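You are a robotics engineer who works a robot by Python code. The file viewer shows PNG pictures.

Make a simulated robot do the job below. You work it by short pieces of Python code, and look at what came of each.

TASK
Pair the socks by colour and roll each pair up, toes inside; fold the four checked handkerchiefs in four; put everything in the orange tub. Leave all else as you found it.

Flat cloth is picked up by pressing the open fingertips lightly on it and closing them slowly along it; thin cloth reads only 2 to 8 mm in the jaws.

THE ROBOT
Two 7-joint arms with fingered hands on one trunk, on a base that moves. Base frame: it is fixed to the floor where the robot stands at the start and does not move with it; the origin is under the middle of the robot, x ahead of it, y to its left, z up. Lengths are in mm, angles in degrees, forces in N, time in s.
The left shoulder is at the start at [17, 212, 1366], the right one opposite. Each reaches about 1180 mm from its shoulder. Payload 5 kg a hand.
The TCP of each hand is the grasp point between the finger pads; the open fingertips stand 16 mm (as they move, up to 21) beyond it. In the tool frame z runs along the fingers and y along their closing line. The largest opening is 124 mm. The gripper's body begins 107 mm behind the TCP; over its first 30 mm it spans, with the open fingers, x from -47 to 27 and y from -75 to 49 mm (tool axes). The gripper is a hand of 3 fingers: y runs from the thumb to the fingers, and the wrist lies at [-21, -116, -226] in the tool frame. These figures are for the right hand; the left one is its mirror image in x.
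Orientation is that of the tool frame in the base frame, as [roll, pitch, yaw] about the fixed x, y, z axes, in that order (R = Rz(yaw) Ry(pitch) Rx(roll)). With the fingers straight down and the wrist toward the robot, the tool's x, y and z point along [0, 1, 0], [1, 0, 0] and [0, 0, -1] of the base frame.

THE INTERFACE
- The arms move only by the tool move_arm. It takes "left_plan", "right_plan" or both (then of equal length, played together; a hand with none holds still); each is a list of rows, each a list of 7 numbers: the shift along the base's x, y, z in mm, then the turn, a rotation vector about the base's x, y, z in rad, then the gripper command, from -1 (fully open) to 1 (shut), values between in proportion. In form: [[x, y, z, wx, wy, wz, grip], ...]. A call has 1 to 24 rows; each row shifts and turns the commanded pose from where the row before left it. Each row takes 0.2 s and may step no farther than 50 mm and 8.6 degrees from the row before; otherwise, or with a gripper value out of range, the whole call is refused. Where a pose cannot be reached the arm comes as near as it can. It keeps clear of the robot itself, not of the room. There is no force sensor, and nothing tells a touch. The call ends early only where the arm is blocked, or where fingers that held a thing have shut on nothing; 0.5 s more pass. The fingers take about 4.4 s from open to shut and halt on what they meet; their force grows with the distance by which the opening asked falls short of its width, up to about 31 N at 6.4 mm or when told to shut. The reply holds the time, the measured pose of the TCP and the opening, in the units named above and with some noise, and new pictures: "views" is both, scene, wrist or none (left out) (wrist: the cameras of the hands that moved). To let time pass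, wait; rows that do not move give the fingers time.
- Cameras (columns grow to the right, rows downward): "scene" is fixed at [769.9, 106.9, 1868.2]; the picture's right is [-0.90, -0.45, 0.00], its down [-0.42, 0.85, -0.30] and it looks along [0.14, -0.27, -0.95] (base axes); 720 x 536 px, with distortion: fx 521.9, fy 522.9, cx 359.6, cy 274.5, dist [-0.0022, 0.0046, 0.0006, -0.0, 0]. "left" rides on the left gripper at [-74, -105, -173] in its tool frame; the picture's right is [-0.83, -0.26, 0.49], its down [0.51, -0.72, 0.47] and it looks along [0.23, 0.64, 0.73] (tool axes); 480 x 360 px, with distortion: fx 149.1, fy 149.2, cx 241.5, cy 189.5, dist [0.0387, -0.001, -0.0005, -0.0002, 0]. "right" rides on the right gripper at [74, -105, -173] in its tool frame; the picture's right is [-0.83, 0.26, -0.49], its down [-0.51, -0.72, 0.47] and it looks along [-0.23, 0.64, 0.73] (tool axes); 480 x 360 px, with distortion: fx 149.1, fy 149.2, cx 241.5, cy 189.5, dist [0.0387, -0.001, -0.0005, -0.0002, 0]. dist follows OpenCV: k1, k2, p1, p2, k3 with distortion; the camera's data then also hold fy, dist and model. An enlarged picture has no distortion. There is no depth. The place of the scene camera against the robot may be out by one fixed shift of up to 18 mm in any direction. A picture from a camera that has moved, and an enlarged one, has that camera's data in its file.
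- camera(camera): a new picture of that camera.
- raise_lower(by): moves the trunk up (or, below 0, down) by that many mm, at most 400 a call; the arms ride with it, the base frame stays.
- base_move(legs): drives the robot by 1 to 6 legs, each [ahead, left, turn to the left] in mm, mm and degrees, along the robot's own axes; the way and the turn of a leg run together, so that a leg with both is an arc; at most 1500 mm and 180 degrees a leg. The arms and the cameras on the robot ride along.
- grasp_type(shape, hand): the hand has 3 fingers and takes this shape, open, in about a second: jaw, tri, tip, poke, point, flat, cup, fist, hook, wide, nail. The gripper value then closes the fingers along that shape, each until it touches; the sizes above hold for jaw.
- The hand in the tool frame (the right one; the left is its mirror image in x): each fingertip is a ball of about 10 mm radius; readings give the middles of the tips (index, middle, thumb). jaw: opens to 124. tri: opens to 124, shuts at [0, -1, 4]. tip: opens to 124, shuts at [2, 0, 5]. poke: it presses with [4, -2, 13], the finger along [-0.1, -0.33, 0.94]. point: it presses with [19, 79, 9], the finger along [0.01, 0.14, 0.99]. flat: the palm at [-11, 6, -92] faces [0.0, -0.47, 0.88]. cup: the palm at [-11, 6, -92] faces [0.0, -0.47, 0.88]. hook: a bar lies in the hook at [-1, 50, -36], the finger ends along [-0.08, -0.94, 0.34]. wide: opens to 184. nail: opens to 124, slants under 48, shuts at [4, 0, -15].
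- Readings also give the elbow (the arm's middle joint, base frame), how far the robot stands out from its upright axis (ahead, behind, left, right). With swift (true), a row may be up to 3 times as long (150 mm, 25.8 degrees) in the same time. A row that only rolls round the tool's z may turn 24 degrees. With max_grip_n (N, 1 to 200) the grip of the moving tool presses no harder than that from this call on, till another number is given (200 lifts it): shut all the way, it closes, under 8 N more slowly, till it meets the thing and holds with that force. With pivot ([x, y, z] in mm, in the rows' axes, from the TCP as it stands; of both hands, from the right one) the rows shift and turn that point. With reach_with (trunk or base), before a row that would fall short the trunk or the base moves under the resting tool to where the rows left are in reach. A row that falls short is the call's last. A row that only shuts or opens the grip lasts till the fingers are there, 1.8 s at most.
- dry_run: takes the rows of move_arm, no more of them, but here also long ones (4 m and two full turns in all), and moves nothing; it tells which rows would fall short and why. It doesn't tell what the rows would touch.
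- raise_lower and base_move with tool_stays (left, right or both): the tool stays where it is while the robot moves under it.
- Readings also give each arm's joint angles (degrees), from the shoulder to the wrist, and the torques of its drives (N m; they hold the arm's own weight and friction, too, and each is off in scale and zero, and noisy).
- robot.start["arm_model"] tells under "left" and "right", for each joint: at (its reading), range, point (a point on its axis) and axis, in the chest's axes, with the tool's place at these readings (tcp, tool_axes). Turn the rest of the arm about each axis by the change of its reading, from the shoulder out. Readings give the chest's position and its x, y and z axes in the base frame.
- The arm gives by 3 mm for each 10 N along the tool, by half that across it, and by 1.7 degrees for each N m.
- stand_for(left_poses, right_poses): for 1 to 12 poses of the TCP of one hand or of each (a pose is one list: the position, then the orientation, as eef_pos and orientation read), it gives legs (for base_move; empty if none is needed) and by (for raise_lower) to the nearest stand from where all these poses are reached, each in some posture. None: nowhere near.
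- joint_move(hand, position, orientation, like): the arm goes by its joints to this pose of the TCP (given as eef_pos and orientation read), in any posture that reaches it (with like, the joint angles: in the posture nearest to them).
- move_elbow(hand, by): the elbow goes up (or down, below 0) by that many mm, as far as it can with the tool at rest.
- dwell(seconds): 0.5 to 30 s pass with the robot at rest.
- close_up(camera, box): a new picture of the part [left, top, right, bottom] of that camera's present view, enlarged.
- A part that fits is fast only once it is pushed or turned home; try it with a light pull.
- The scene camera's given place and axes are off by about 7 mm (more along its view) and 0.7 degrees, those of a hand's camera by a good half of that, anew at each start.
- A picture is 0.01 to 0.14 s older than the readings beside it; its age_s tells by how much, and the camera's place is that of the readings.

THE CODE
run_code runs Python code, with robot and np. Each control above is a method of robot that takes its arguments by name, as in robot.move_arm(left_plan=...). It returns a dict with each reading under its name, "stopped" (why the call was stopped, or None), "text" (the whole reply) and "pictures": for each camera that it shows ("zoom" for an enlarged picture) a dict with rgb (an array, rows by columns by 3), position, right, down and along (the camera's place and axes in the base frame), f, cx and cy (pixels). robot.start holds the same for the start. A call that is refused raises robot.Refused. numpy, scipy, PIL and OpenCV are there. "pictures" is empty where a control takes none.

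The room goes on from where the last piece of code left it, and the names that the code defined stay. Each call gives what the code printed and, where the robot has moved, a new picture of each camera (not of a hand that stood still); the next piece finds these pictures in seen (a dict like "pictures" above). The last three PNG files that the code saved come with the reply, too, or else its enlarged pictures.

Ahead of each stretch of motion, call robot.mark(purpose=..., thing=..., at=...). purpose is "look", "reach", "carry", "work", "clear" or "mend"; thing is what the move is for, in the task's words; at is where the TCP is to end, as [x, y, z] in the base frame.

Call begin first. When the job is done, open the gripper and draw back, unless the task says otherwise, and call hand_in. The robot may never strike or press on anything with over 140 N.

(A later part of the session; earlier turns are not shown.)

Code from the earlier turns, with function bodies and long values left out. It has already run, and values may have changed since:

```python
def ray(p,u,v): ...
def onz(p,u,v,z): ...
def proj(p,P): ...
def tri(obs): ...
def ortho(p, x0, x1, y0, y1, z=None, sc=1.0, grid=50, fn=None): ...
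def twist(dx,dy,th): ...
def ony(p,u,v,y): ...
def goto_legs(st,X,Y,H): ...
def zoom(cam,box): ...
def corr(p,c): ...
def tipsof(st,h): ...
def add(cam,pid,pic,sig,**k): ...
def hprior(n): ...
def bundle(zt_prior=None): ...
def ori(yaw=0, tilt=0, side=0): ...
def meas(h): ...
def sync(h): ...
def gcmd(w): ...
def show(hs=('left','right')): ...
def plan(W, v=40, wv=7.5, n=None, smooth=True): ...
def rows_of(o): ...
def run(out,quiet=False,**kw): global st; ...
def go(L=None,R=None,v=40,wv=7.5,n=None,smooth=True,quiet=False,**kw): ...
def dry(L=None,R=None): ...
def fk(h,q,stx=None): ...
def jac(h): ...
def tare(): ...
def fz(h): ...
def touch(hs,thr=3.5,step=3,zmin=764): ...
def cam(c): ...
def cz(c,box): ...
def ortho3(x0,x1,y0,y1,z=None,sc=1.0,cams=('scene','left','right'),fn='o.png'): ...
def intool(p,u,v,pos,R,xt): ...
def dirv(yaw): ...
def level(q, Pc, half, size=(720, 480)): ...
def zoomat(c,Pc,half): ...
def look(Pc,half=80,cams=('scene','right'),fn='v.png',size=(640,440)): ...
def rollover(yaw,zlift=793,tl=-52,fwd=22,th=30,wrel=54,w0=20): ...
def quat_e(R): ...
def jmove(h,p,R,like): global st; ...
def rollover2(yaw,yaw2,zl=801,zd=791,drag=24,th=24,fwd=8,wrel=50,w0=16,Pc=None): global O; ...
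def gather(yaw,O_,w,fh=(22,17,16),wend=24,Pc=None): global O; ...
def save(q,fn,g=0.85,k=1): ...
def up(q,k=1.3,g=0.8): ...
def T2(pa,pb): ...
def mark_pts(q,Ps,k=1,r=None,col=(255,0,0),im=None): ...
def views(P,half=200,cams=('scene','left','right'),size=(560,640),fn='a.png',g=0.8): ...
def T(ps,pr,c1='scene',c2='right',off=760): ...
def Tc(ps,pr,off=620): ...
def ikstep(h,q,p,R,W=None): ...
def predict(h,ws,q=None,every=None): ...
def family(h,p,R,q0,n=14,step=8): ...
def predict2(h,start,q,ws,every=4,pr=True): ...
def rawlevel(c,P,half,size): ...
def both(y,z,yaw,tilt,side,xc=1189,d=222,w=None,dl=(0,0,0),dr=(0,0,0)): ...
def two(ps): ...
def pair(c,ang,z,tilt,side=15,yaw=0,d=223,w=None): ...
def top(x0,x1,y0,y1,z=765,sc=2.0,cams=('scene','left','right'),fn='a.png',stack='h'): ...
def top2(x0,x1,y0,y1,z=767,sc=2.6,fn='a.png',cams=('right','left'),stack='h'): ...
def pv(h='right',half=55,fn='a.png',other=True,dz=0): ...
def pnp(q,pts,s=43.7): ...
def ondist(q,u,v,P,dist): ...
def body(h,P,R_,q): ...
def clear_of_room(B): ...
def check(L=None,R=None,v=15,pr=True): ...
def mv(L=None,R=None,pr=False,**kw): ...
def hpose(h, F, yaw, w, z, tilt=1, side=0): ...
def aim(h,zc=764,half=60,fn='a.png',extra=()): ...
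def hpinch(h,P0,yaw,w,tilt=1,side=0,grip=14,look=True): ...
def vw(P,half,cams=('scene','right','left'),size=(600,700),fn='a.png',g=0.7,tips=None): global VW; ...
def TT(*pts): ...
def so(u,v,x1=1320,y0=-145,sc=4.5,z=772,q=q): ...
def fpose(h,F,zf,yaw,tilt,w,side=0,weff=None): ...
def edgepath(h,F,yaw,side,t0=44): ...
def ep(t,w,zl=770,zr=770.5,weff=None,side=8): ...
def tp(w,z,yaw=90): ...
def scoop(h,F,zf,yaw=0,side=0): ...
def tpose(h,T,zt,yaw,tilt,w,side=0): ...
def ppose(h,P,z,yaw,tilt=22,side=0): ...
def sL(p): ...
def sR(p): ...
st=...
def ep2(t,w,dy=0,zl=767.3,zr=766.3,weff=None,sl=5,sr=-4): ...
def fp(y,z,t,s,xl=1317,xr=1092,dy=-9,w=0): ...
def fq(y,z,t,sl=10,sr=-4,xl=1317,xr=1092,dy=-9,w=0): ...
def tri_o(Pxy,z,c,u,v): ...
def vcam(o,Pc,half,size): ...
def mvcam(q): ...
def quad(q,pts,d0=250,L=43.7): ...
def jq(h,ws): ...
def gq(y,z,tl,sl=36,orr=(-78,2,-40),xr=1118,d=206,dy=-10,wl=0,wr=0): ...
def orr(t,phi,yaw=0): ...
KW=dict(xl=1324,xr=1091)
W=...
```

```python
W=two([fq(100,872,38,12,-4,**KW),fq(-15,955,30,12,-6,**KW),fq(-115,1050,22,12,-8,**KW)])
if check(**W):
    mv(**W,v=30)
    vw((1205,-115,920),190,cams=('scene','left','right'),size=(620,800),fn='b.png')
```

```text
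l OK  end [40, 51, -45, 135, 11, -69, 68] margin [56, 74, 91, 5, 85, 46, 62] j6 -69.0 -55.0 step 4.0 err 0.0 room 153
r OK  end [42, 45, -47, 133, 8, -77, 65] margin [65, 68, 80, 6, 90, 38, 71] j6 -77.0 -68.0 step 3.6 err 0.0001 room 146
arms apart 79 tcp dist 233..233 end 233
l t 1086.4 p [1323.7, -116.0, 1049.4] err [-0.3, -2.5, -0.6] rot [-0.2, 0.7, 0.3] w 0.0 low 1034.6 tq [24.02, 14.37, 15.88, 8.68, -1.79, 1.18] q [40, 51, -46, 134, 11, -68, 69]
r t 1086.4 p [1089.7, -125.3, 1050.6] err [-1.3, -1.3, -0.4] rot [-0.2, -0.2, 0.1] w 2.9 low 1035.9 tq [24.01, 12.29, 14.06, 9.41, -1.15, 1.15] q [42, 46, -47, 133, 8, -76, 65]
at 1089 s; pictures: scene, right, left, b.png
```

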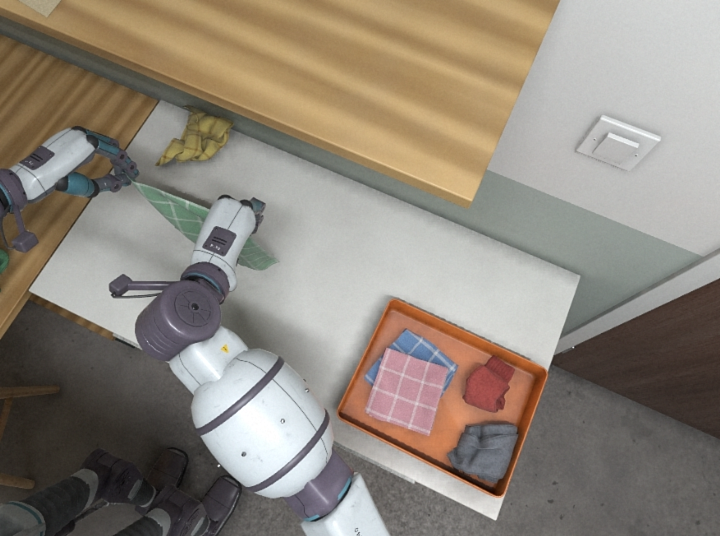

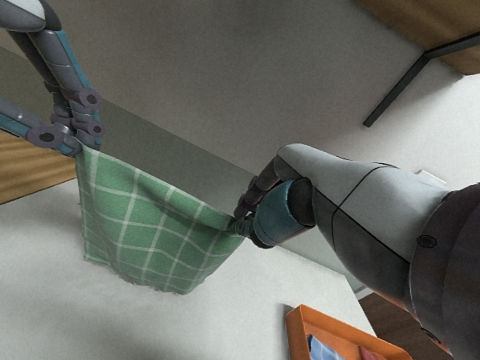

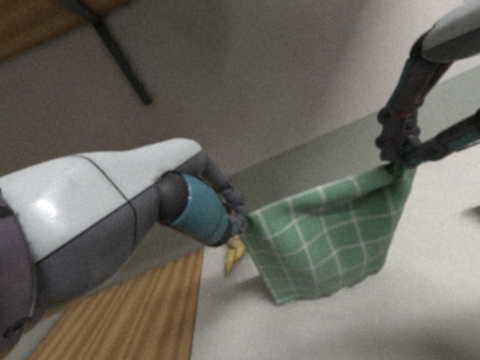

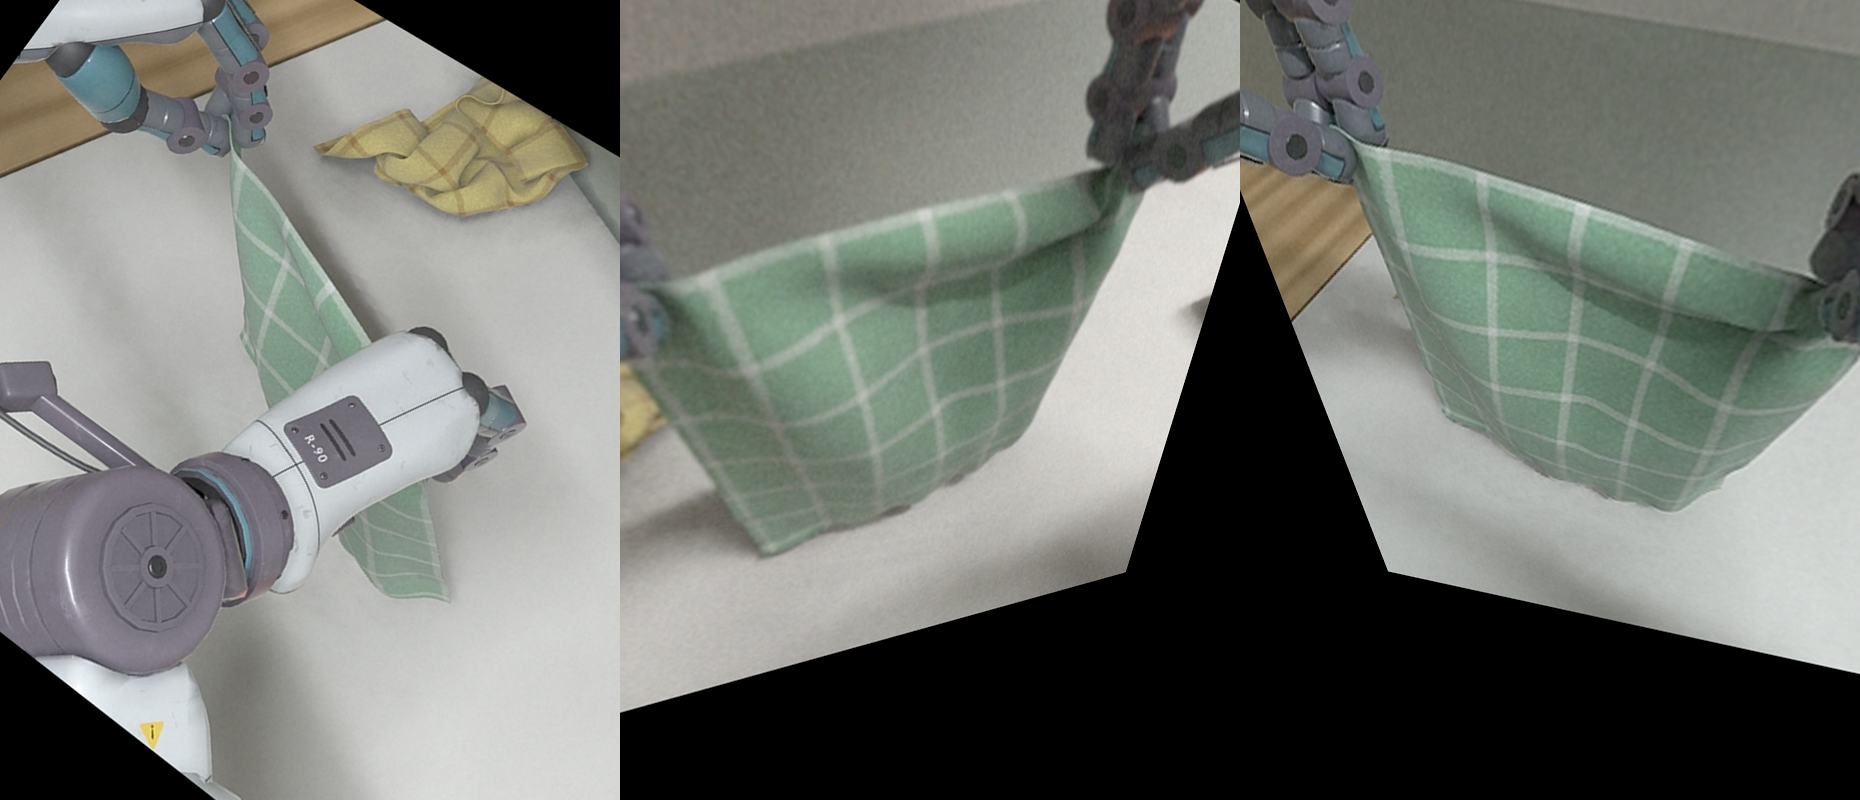

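```python
def fy(y,z,t,sl=12,sr=-6,yr=0,yl=0,xl=1324,xr=1088,dy=-9,w=0,dz=1): return ((xl,y+1.5,z),ori(yl,t,sl),w),((xr,y+dy,z+dz),ori(yr,t,sr),w)
robot.mark(purpose='work',thing='green handkerchief: lay it flat and fold it in half',at=[1324,-40,795])
W=two([fy(-55,985,26,yr=-18),fy(20,908,32,yr=-18),fy(95,850,38,yr=-12),fy(158,828,42,yr=-6)])
if check(**W):
    mv(**W,v=25)
    top2(1020,1380,-130,200,z=765,sc=2.6,fn='a.png',cams=('scene',))
    vw((1205,40,780),190,cams=('left','right'),size=(900,600),fn='b.png')
```

```text
l OK  end [-10, 53, -55, 129, -80, -56, 112] margin [56, 75, 92, 6, 84, 46, 60] j6 -69.0 -53.0 step 4.0 err 0.0001 room 134
r OK  end [10, 49, -78, 129, -72, -80, 103] margin [76, 61, 69, 8, 92, 21, 69] j6 -94.0 -77.0 step 5.0 err 0.0 room 131
arms apart 48 tcp dist 233..236 end 236
l t 1093.1 p [1324.2, 158.1, 829.4] err [0.2, -1.4, 1.4] rot [0.0, 0.8, -0.1] w 0.0 low 813.7 tq [2.19, 15.29, 3.1, 13.35, -1.75, -0.47] q [-11, 53, -53, 129, -80, -55, 112]
r t 1093.1 p [1086.7, 148.6, 830.0] err [-1.3, -0.4, 1.0] rot [-0.4, -0.2, 0.1] w 2.9 low 813.2 tq [3.74, 15.0, 4.34, 15.07, -1.63, -0.27] q [10, 49, -78, 129, -72, -80, 103]
at 1095 s; pictures: scene, right, left, a.png, b.png
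```

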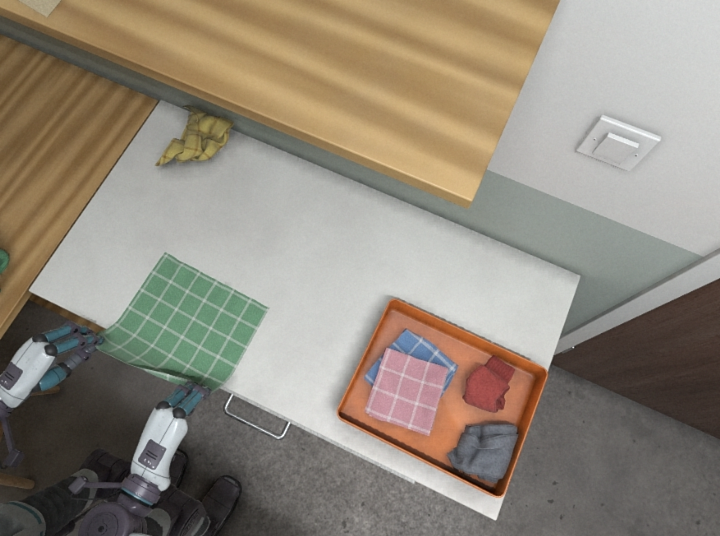

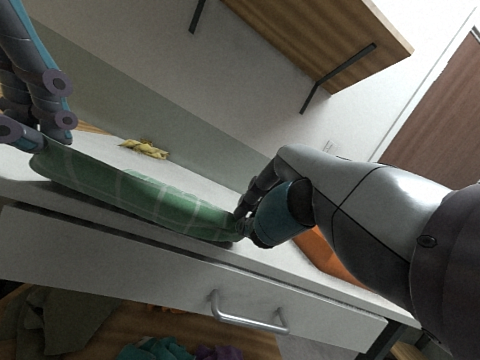

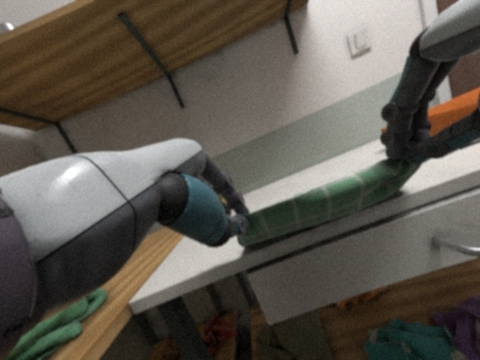

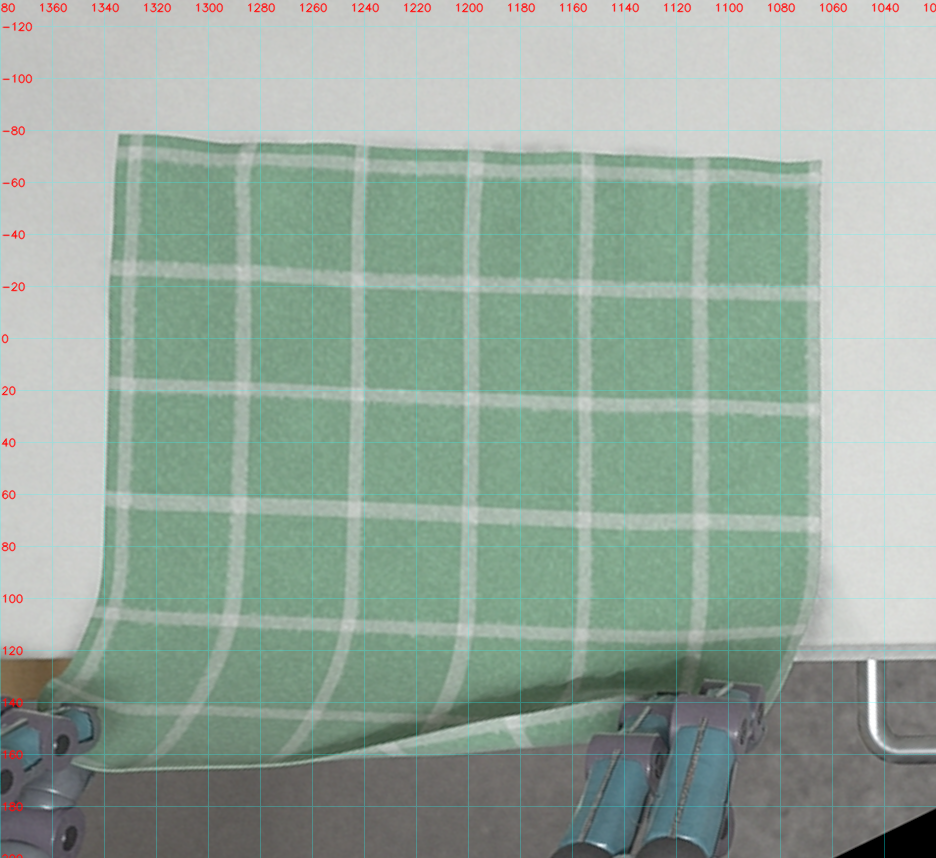

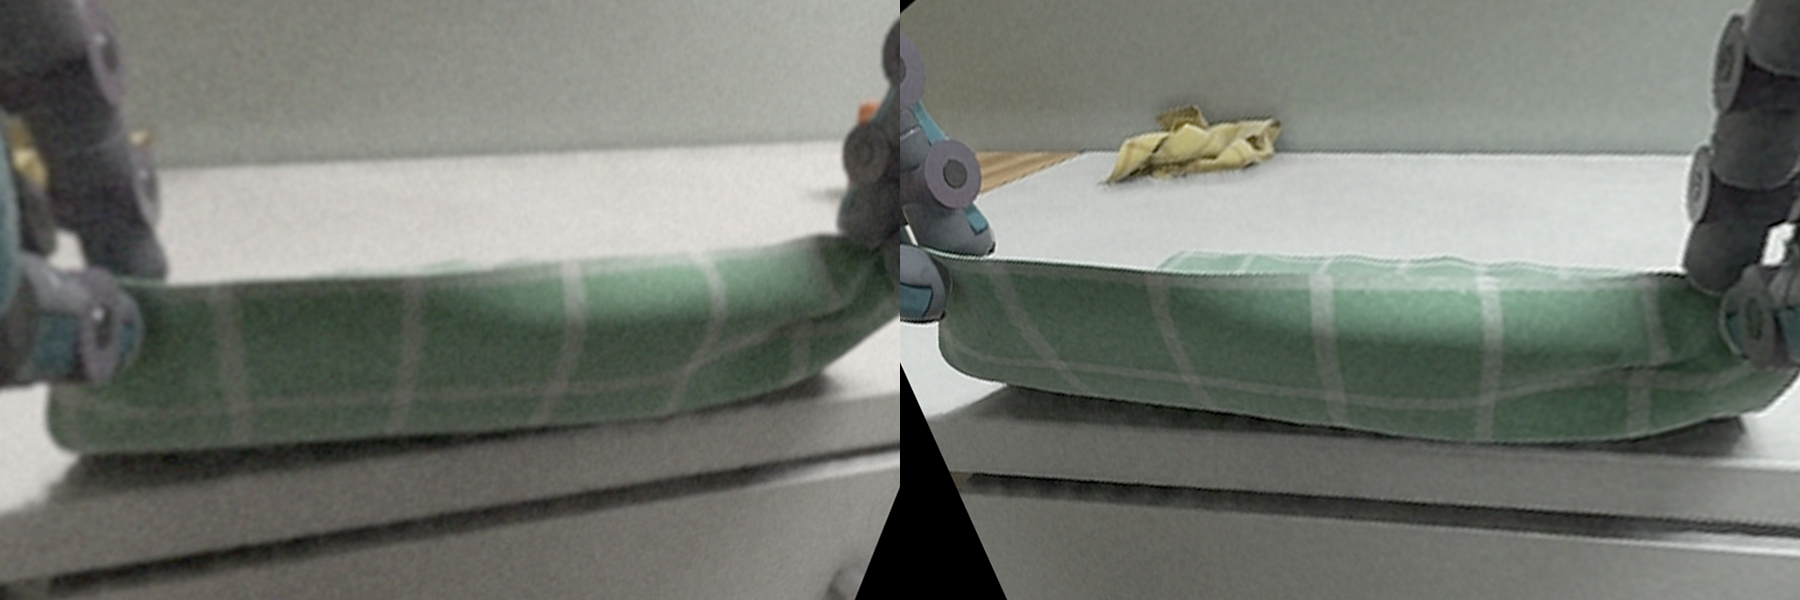

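```python
K2=dict(xl=1322,xr=1084,dy=-2)
W=two([fy(112,845,18,yr=-4,xl=1323,xr=1086,dy=-6),fy(62,850,-2,**K2),fy(6,830,-16,**K2),fy(-42,793,-24,**K2)])
if check(**W):
    mv(**W,v=22)
    top2(1020,1380,-130,130,z=767,sc=1.7,fn='a.png',cams=('scene','left','right'))
    vw((1205,-30,780),170,cams=('left','right'),size=(900,600),fn='b.png')
```

```text
l OK  end [37, 43, -51, 110, 43, -76, 56] margin [55, 66, 93, 5, 84, 39, 61] j6 -76.0 -54.0 step 7.7 err 0.0001 room 76
r OK  end [45, 42, -61, 109, 41, -79, 60] margin [76, 65, 69, 5, 92, 35, 69] j6 -80.0 -78.0 step 6.6 err 0.0 room 79
arms apart 75 tcp dist 236..238 end 238
l t 1098.8 p [1321.9, -42.5, 793.4] err [-0.1, -2.0, 0.4] rot [-0.2, 0.4, 0.6] w 0.0 low 776.5 tq [27.26, 12.22, 14.49, 11.02, -0.39, 0.85] q [36, 43, -50, 110, 42, -76, 57]
r t 1098.8 p [1083.1, -45.2, 794.5] err [-0.9, -1.2, 0.5] rot [-0.1, -0.2, 0.2] w 2.9 low 777.4 tq [27.95, 11.55, 14.84, 9.94, -0.1, 0.53] q [45, 42, -61, 109, 42, -78, 60]
at 1103 s; pictures: scene, right, left, a.png, b.png
```

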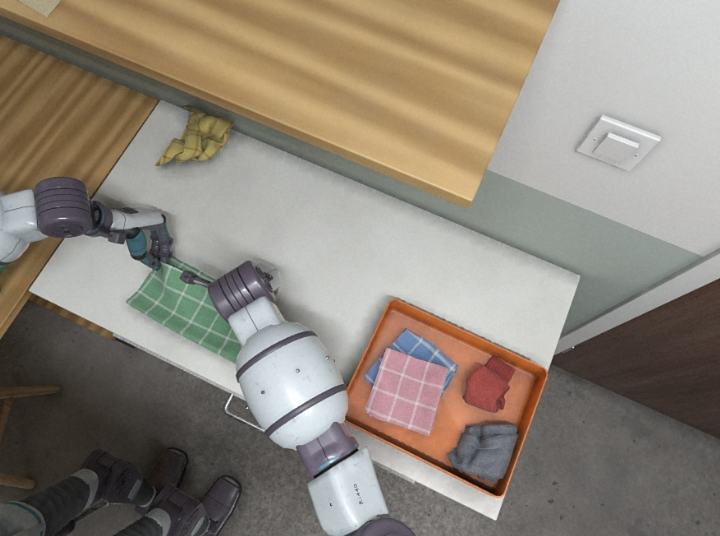

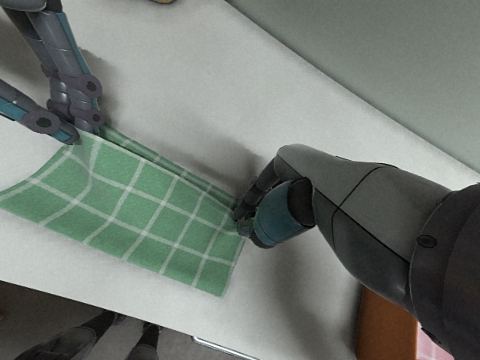

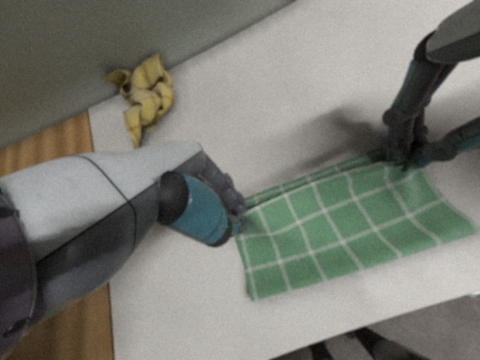

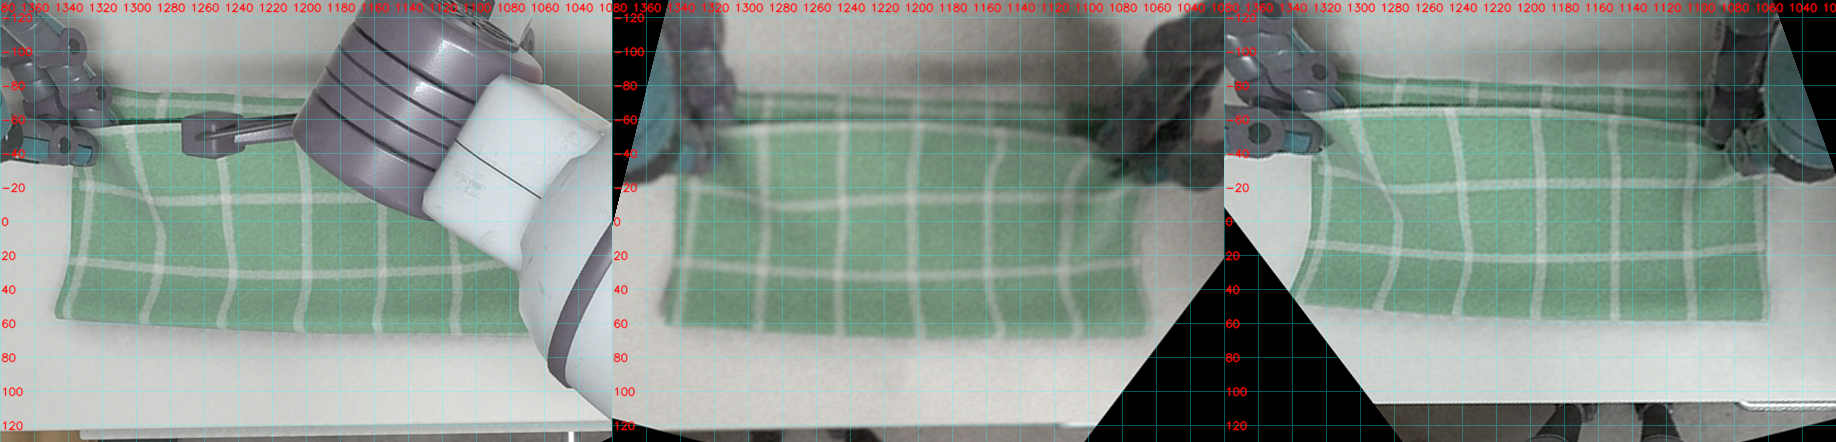

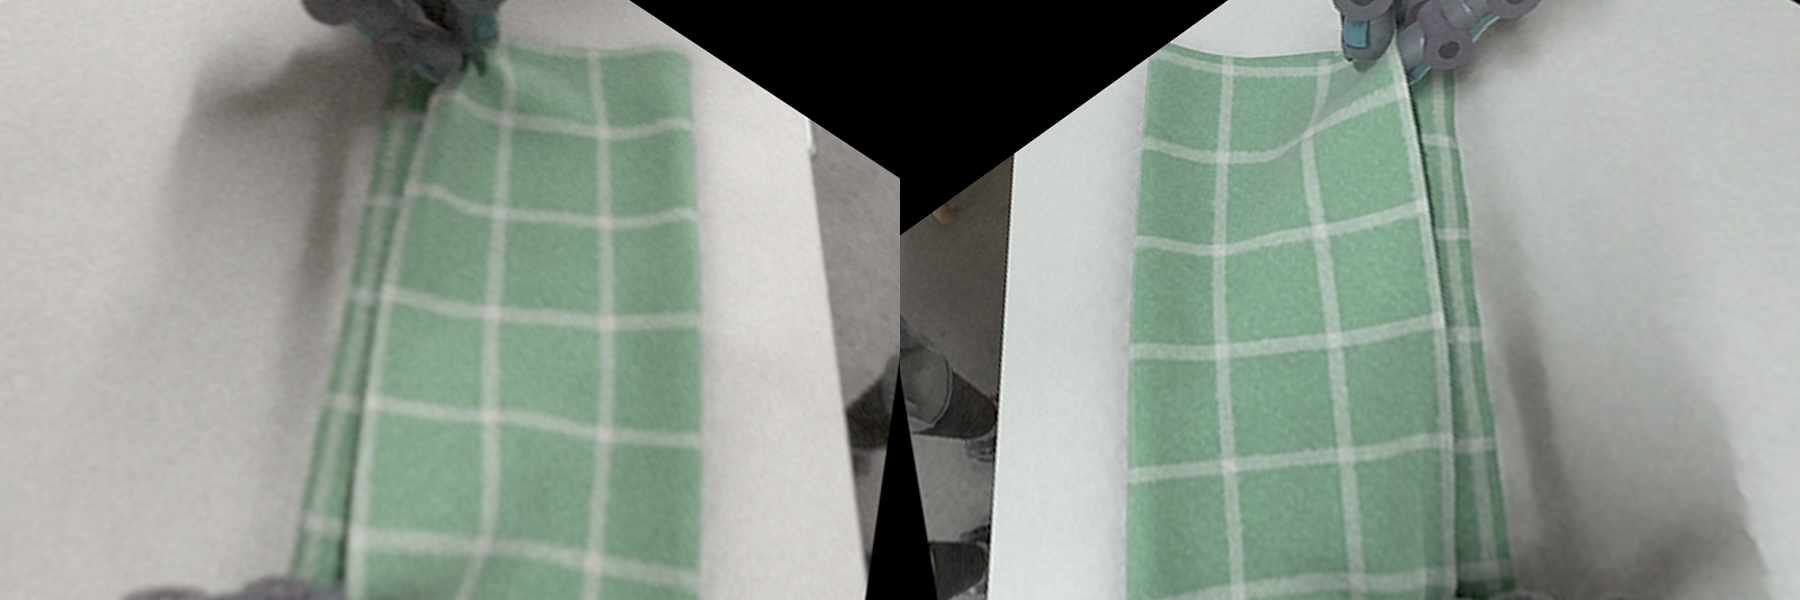

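```python
K3=dict(xl=1322,xr=1083,dy=4)
mv(**two([fy(-55,791,-25,**K3)]),n=[2])
robot.mark(purpose='clear',thing='green handkerchief',at=[1330,-75,840])
mv(**two([fy(-66,798,-16,w=26,**K3),fy(-76,835,-6,w=38,xl=1326,xr=1081,dy=4)]),n=[5,4])
top2(1020,1380,-130,130,z=767,sc=1.7,fn='a.png',cams=('scene','left','right'))
vw((1205,-30,780),170,cams=('left','right'),size=(900,600),fn='b.png')
```

```text
l t 1104.4 p [1322.0, -54.8, 791.6] err [0.0, -1.3, 0.6] rot [-0.2, 0.1, 0.6] w 0.0 low 774.5 tq [28.21, 10.45, 15.15, 9.33, -0.48, 0.62] q [38, 41, -51, 107, 44, -77, 56]
r t 1104.4 p [1082.0, -51.8, 792.8] err [-1.0, -0.8, 0.8] rot [-0.2, -0.4, 0.1] w 2.9 low 775.6 tq [27.95, 11.7, 14.99, 10.38, -0.07, 0.59] q [45, 42, -61, 108, 43, -79, 59]
l t 1106.9 p [1325.7, -75.3, 835.9] err [-0.3, -0.8, 0.9] rot [0.2, 0.5, 0.4] w 37.4 low 813.6 tq [25.18, 13.14, 14.8, 8.69, -0.88, 1.2] q [34, 46, -49, 117, 28, -68, 61]
r t 1106.9 p [1079.6, -72.9, 836.8] err [-1.4, -0.9, 0.8] rot [-0.3, -0.1, -0.2] w 37.6 low 817.3 tq [25.27, 12.31, 15.03, 10.39, -0.52, 0.82] q [42, 46, -60, 118, 24, -73, 67]
at 1107 s; pictures: scene, right, left, a.png, b.png
```

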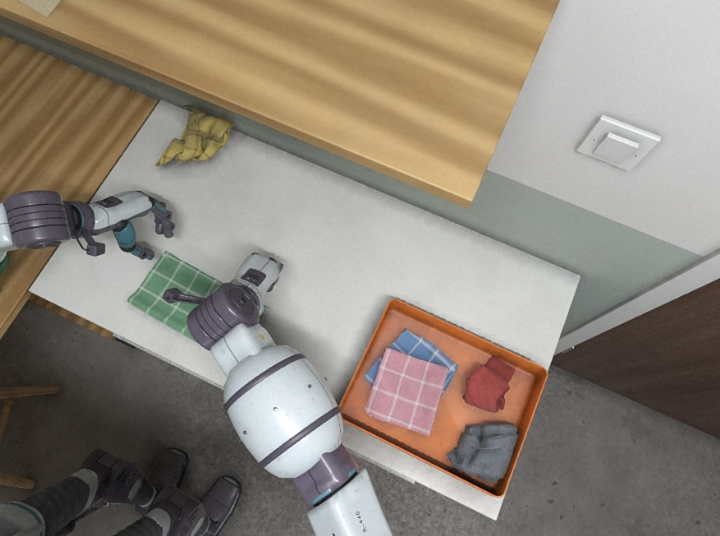

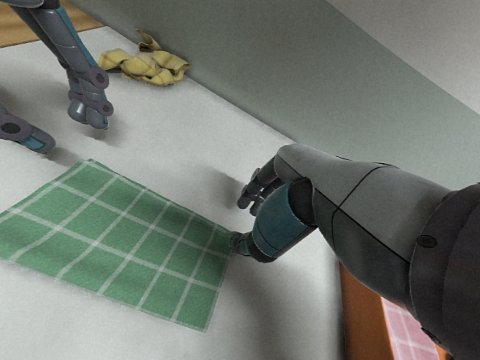

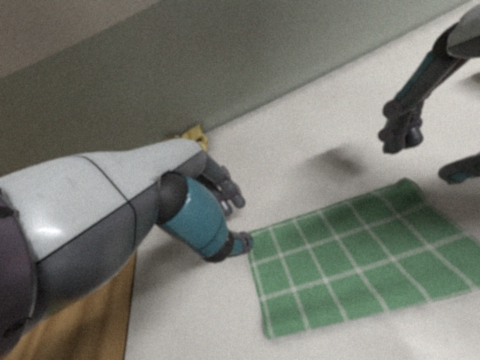

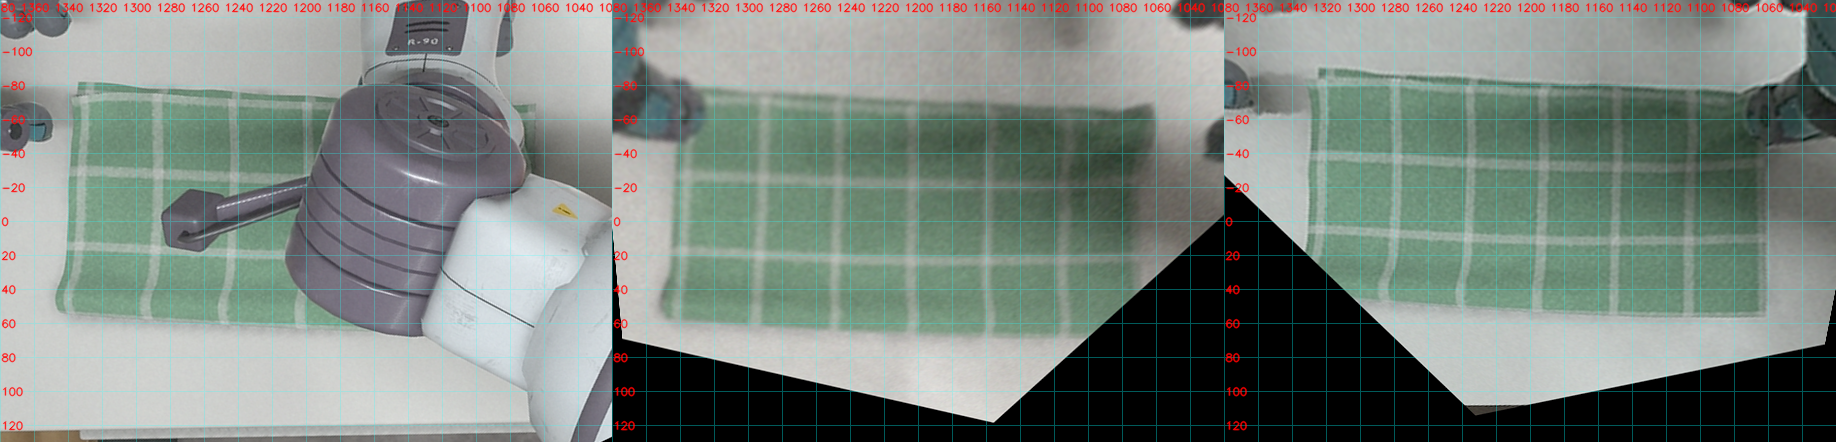

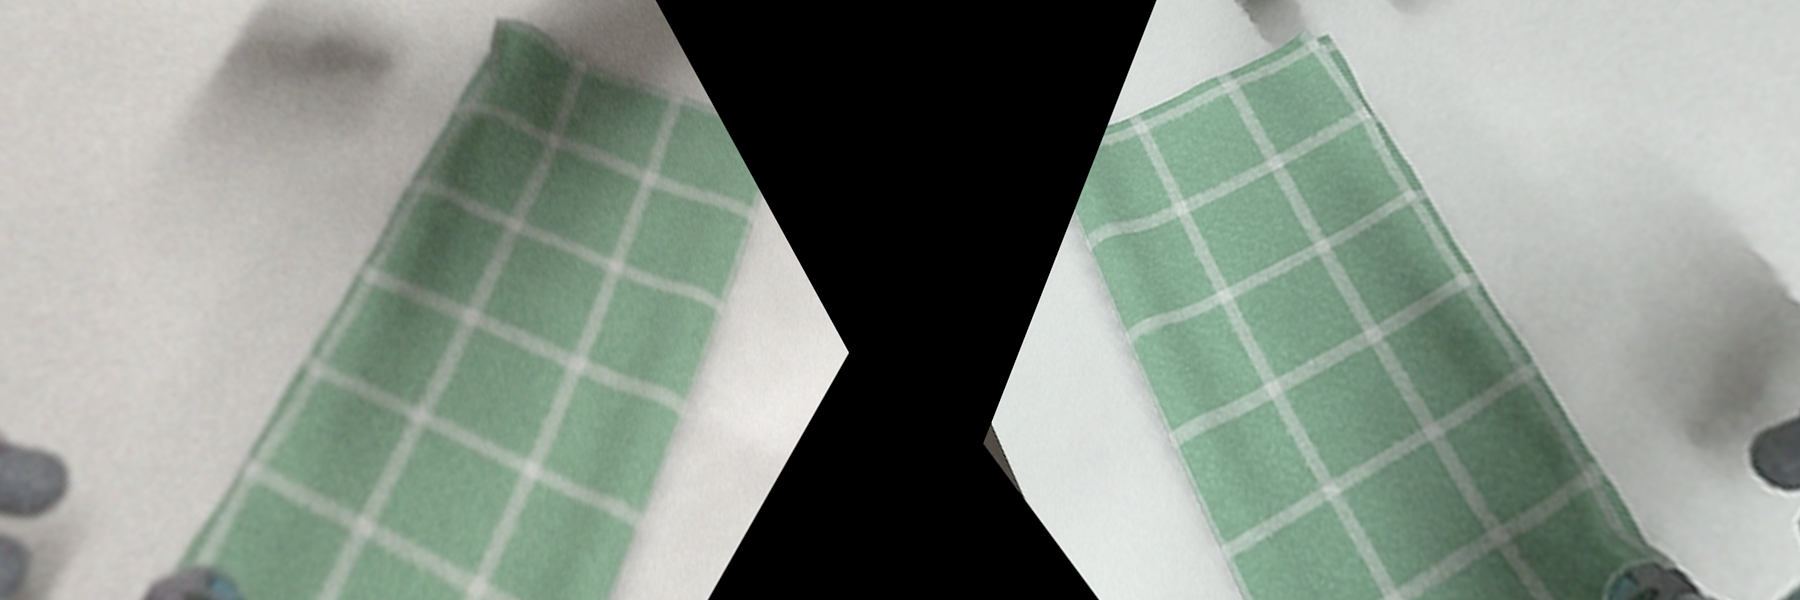

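```python
robot.mark(purpose='reach',thing='green handkerchief, folded once: turn it',at=[1175,-15,774.5])
mv(L=[((1390,-70,870),ori(-2,5,10),38),((1450,-50,890),ori(-5,14,10),38)],R=[((1135,-45,845),ori(45,-2,-2),85),((1175,-15,796),ori(87.5,0.9,0),120)],n=[8,8],pr=True)
tare(); print(tipsof(st,'right').round(1))
top2(1020,1380,-130,130,z=767,sc=1.7,fn='a.png',cams=('scene','left','right'))
```

```text
l OK  end [18, 67, -40, 127, 12, -43, 68] margin [84, 69, 98, 17, 137, 47, 104] j6 -68.0 -43.0 step 1.5 err 0.0 room 145
r OK  end [60, 44, -82, 106, 76, -45, -33] margin [109, 67, 65, 26, 88, 42, 106] j6 -73.0 -44.0 step 5.7 err 0.0 room 99
arms apart 103 tcp dist 245..292 end 292
l t 1111.1 p [1449.3, -51.2, 891.3] err [-0.7, -1.2, 1.3] rot [0.2, 0.4, 0.4] w 38.0 low 871.1 tq [17.64, 23.15, 15.59, 8.09, -1.11, 0.99] q [18, 66, -40, 127, 12, -43, 68]
r t 1111.1 p [1174.3, -14.8, 796.1] err [-0.7, 0.2, 0.1] rot [0.0, 0.0, -0.1] w 116.3 low 782.1 tq [29.9, 9.15, 16.11, 9.27, 0.77, 1.1] q [59, 44, -82, 106, 76, -45, -33]
[[1243.8   -9.5  792.1]
 [1242.8  -33.6  792.2]
 [1105.1  -11.1  792.4]]
at 1111 s; pictures: scene, right, left, a.png
```

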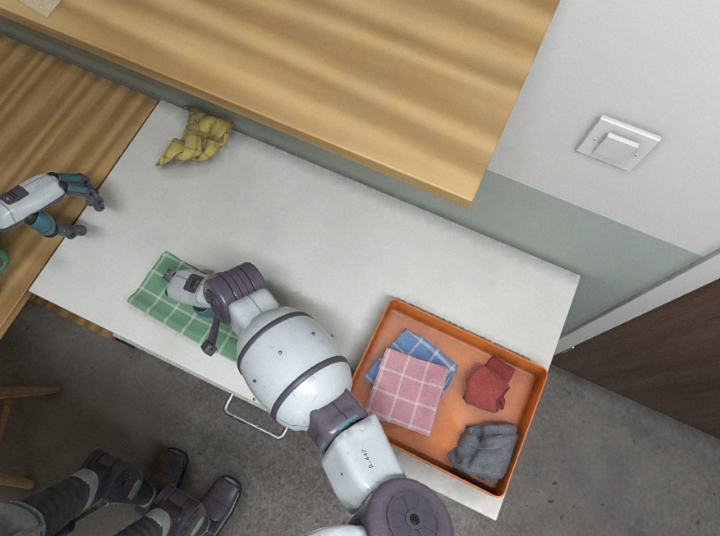

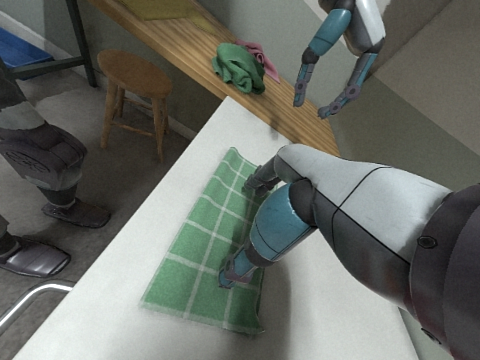

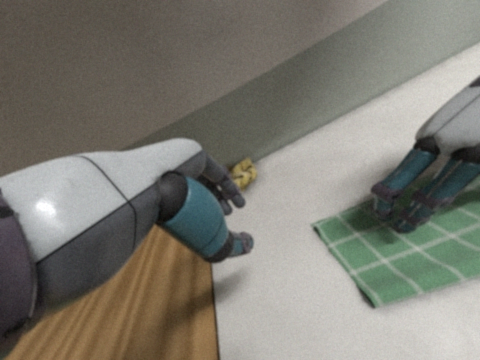

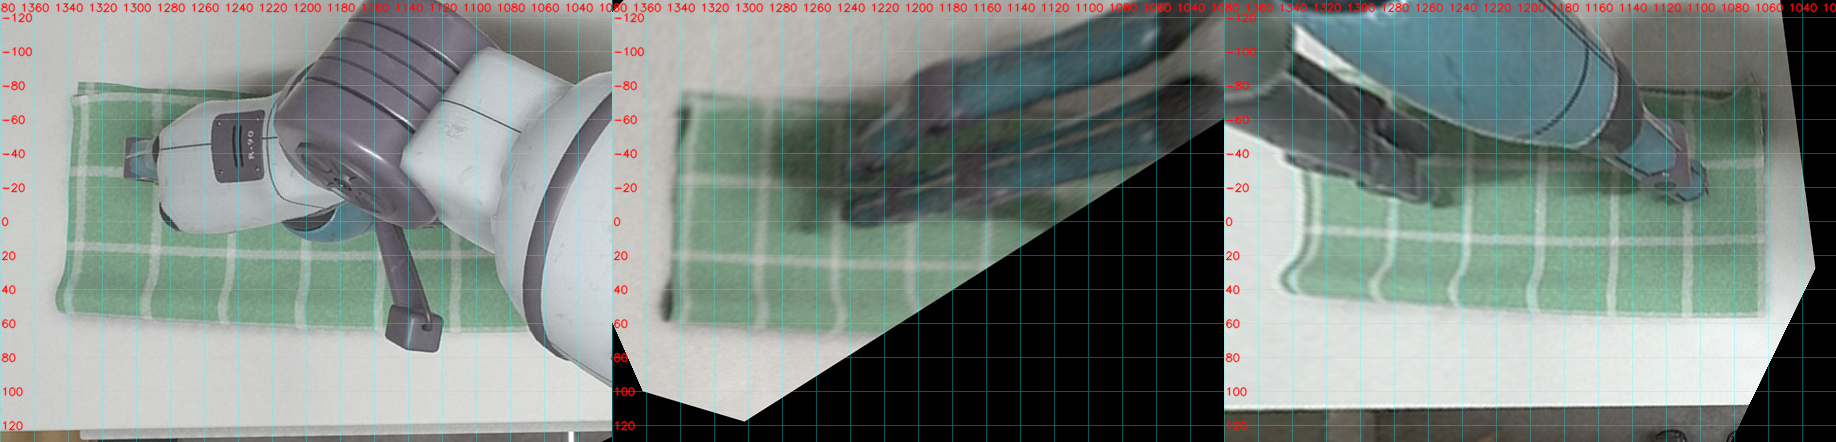

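```python
mv(R=[((1175,-14,774.3),ori(87.5,0.9,0),120)],n=[4])
print(fz('right'),tipsof(st,'right').round(1))
vw((1175,-14,770),110,cams=('left','right'),size=(900,600),fn='b.png')
```

```text
r t 1112.4 p [1174.2, -14.6, 777.1] err [-0.8, -0.6, 2.8] rot [-0.1, 0.0, -0.1] w 116.3 low 762.7 tq [26.68, 9.64, 13.44, 8.06, 0.61, 0.65] q [58, 43, -83, 104, 76, -44, -34]
5.4 [[1243.2   -9.6  772.8]
 [1243.2  -33.7  772.7]
 [1103.   -11.7  772.8]]
at 1112 s; pictures: scene, right, b.png
```

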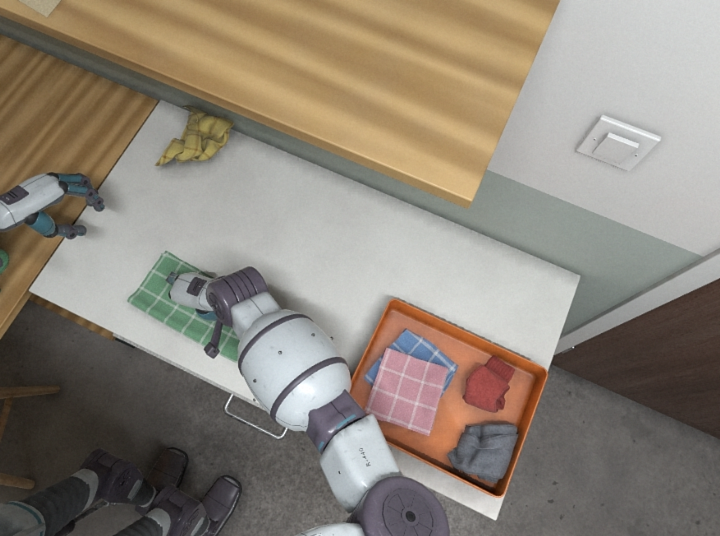

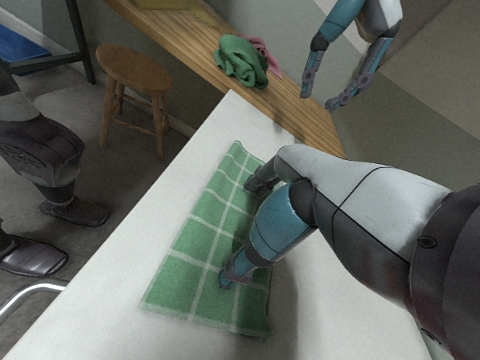

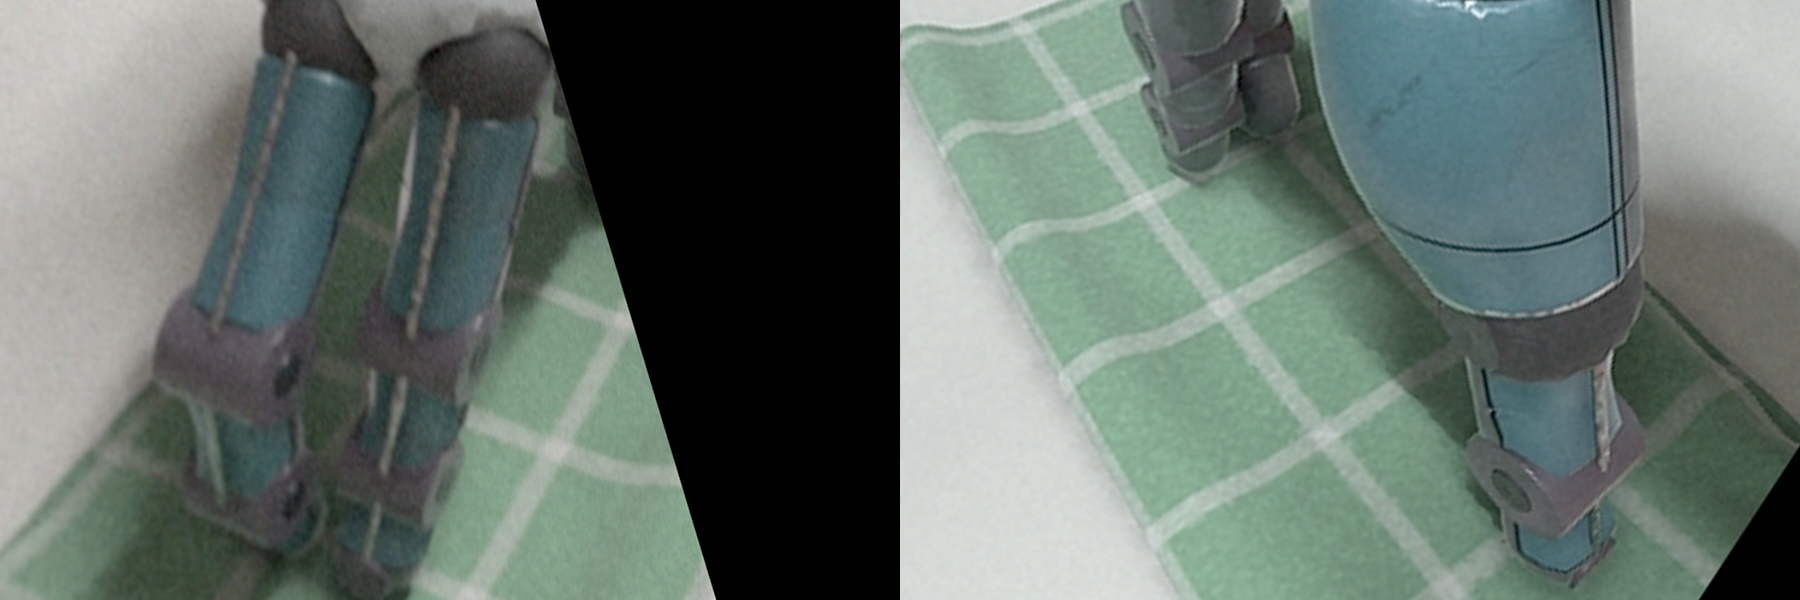

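```python
robot.mark(purpose='work',thing='green handkerchief: turn it for the second fold',at=[1174,25,771.5])
mv(R=[((1174,0,772.9),ori(44,0.9,0),120),((1174,25,771.5),ori(-2,0.9,0),120)],wv=6,pr=True)
print(fz('right'),tipsof(st,'right').round(1))
top2(1040,1300,-180,180,z=767,sc=2.2,fn='a.png',cams=('scene','left','right'))
```

```text
r OK  end [24, 31, -59, 120, -7, -84, 66] margin [90, 54, 64, 24, 88, 31, 106] j6 -84.0 -41.0 step 6.5 err 0.0 room 75
arms apart 147
r t 1116.1 p [1173.7, 25.0, 774.4] err [-0.3, 0.0, 2.9] rot [-0.3, -0.1, 0.4] w 109.6 low 760.3 tq [13.89, 7.26, 7.1, 11.27, 0.09, 0.21] q [24, 31, -58, 121, -7, -83, 66]
9.5 [[1179.9  -43.9  770.5]
 [1156.4  -44.2  771.7]
 [1175.6   90.   770.3]]
at 1118 s; pictures: scene, right, a.png
```

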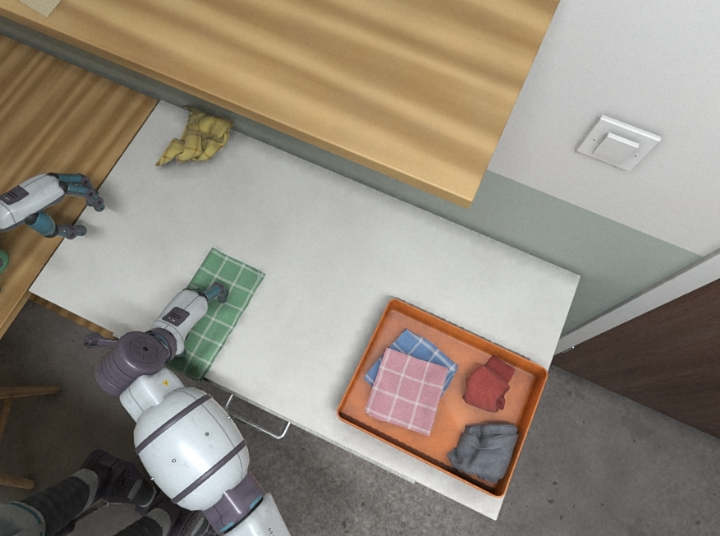

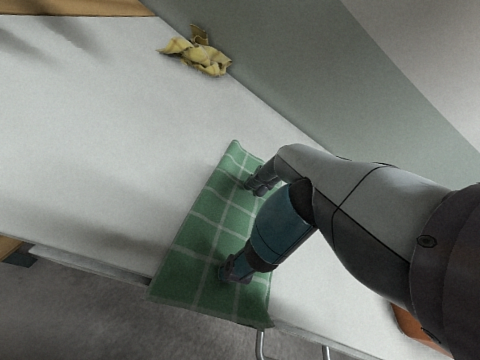

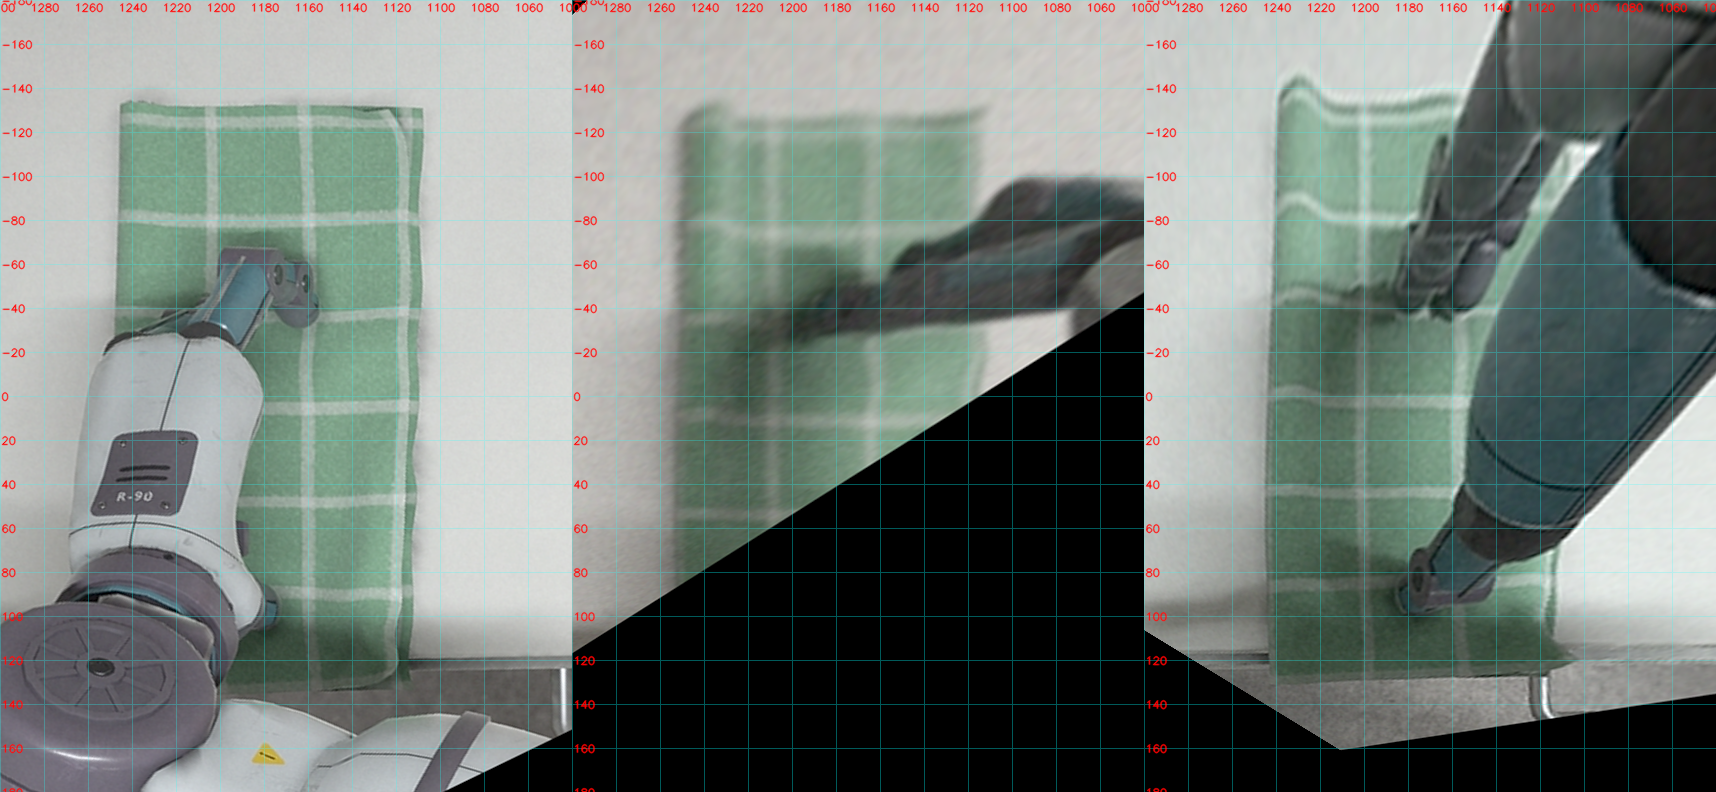

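```python
mv(R=[((1174,37,772),ori(-2,0.9,0),120)],n=[2])
robot.mark(purpose='reach',thing='green handkerchief: its near end',at=[1181,120,760])
mv(R=[((1174,39,800),ori(-2,2,0),115),fpose('right',(1177,70),812,0,22,62),fpose('right',(1177,106),784,0,48,38)],n=[3,8,7],pr=True)
tare()
top2(1040,1300,-180,180,z=767,sc=2.2,fn='a.png',cams=('scene','left'))
vw((1177,120,765),80,cams=('scene','right'),size=(800,600),fn='b.png',tips='right')
```

```text
r t 1122.5 p [1173.5, 36.3, 774.4] err [-0.5, -0.7, 2.4] rot [-0.4, 0.0, 0.4] w 109.3 low 759.3 tq [13.57, 7.09, 7.6, 13.25, -0.11, 0.22] q [23, 31, -59, 122, -8, -84, 66]
r OK  end [8, 34, -76, 113, -81, -77, 100] margin [74, 54, 71, 15, 83, 28, 72] j6 -87.0 -76.0 step 6.3 err 0.0 room 89
arms apart 139
r t 1126.7 p [1179.9, 129.5, 765.5] err [-1.4, 0.0, 0.1] rot [-0.1, -0.1, 0.1] w 51.8 low 729.3 tq [4.39, 6.89, 4.18, 15.86, -1.59, -0.2] q [8, 34, -76, 112, -82, -77, 101]
at 1127 s; pictures: scene, right, a.png, b.png
```

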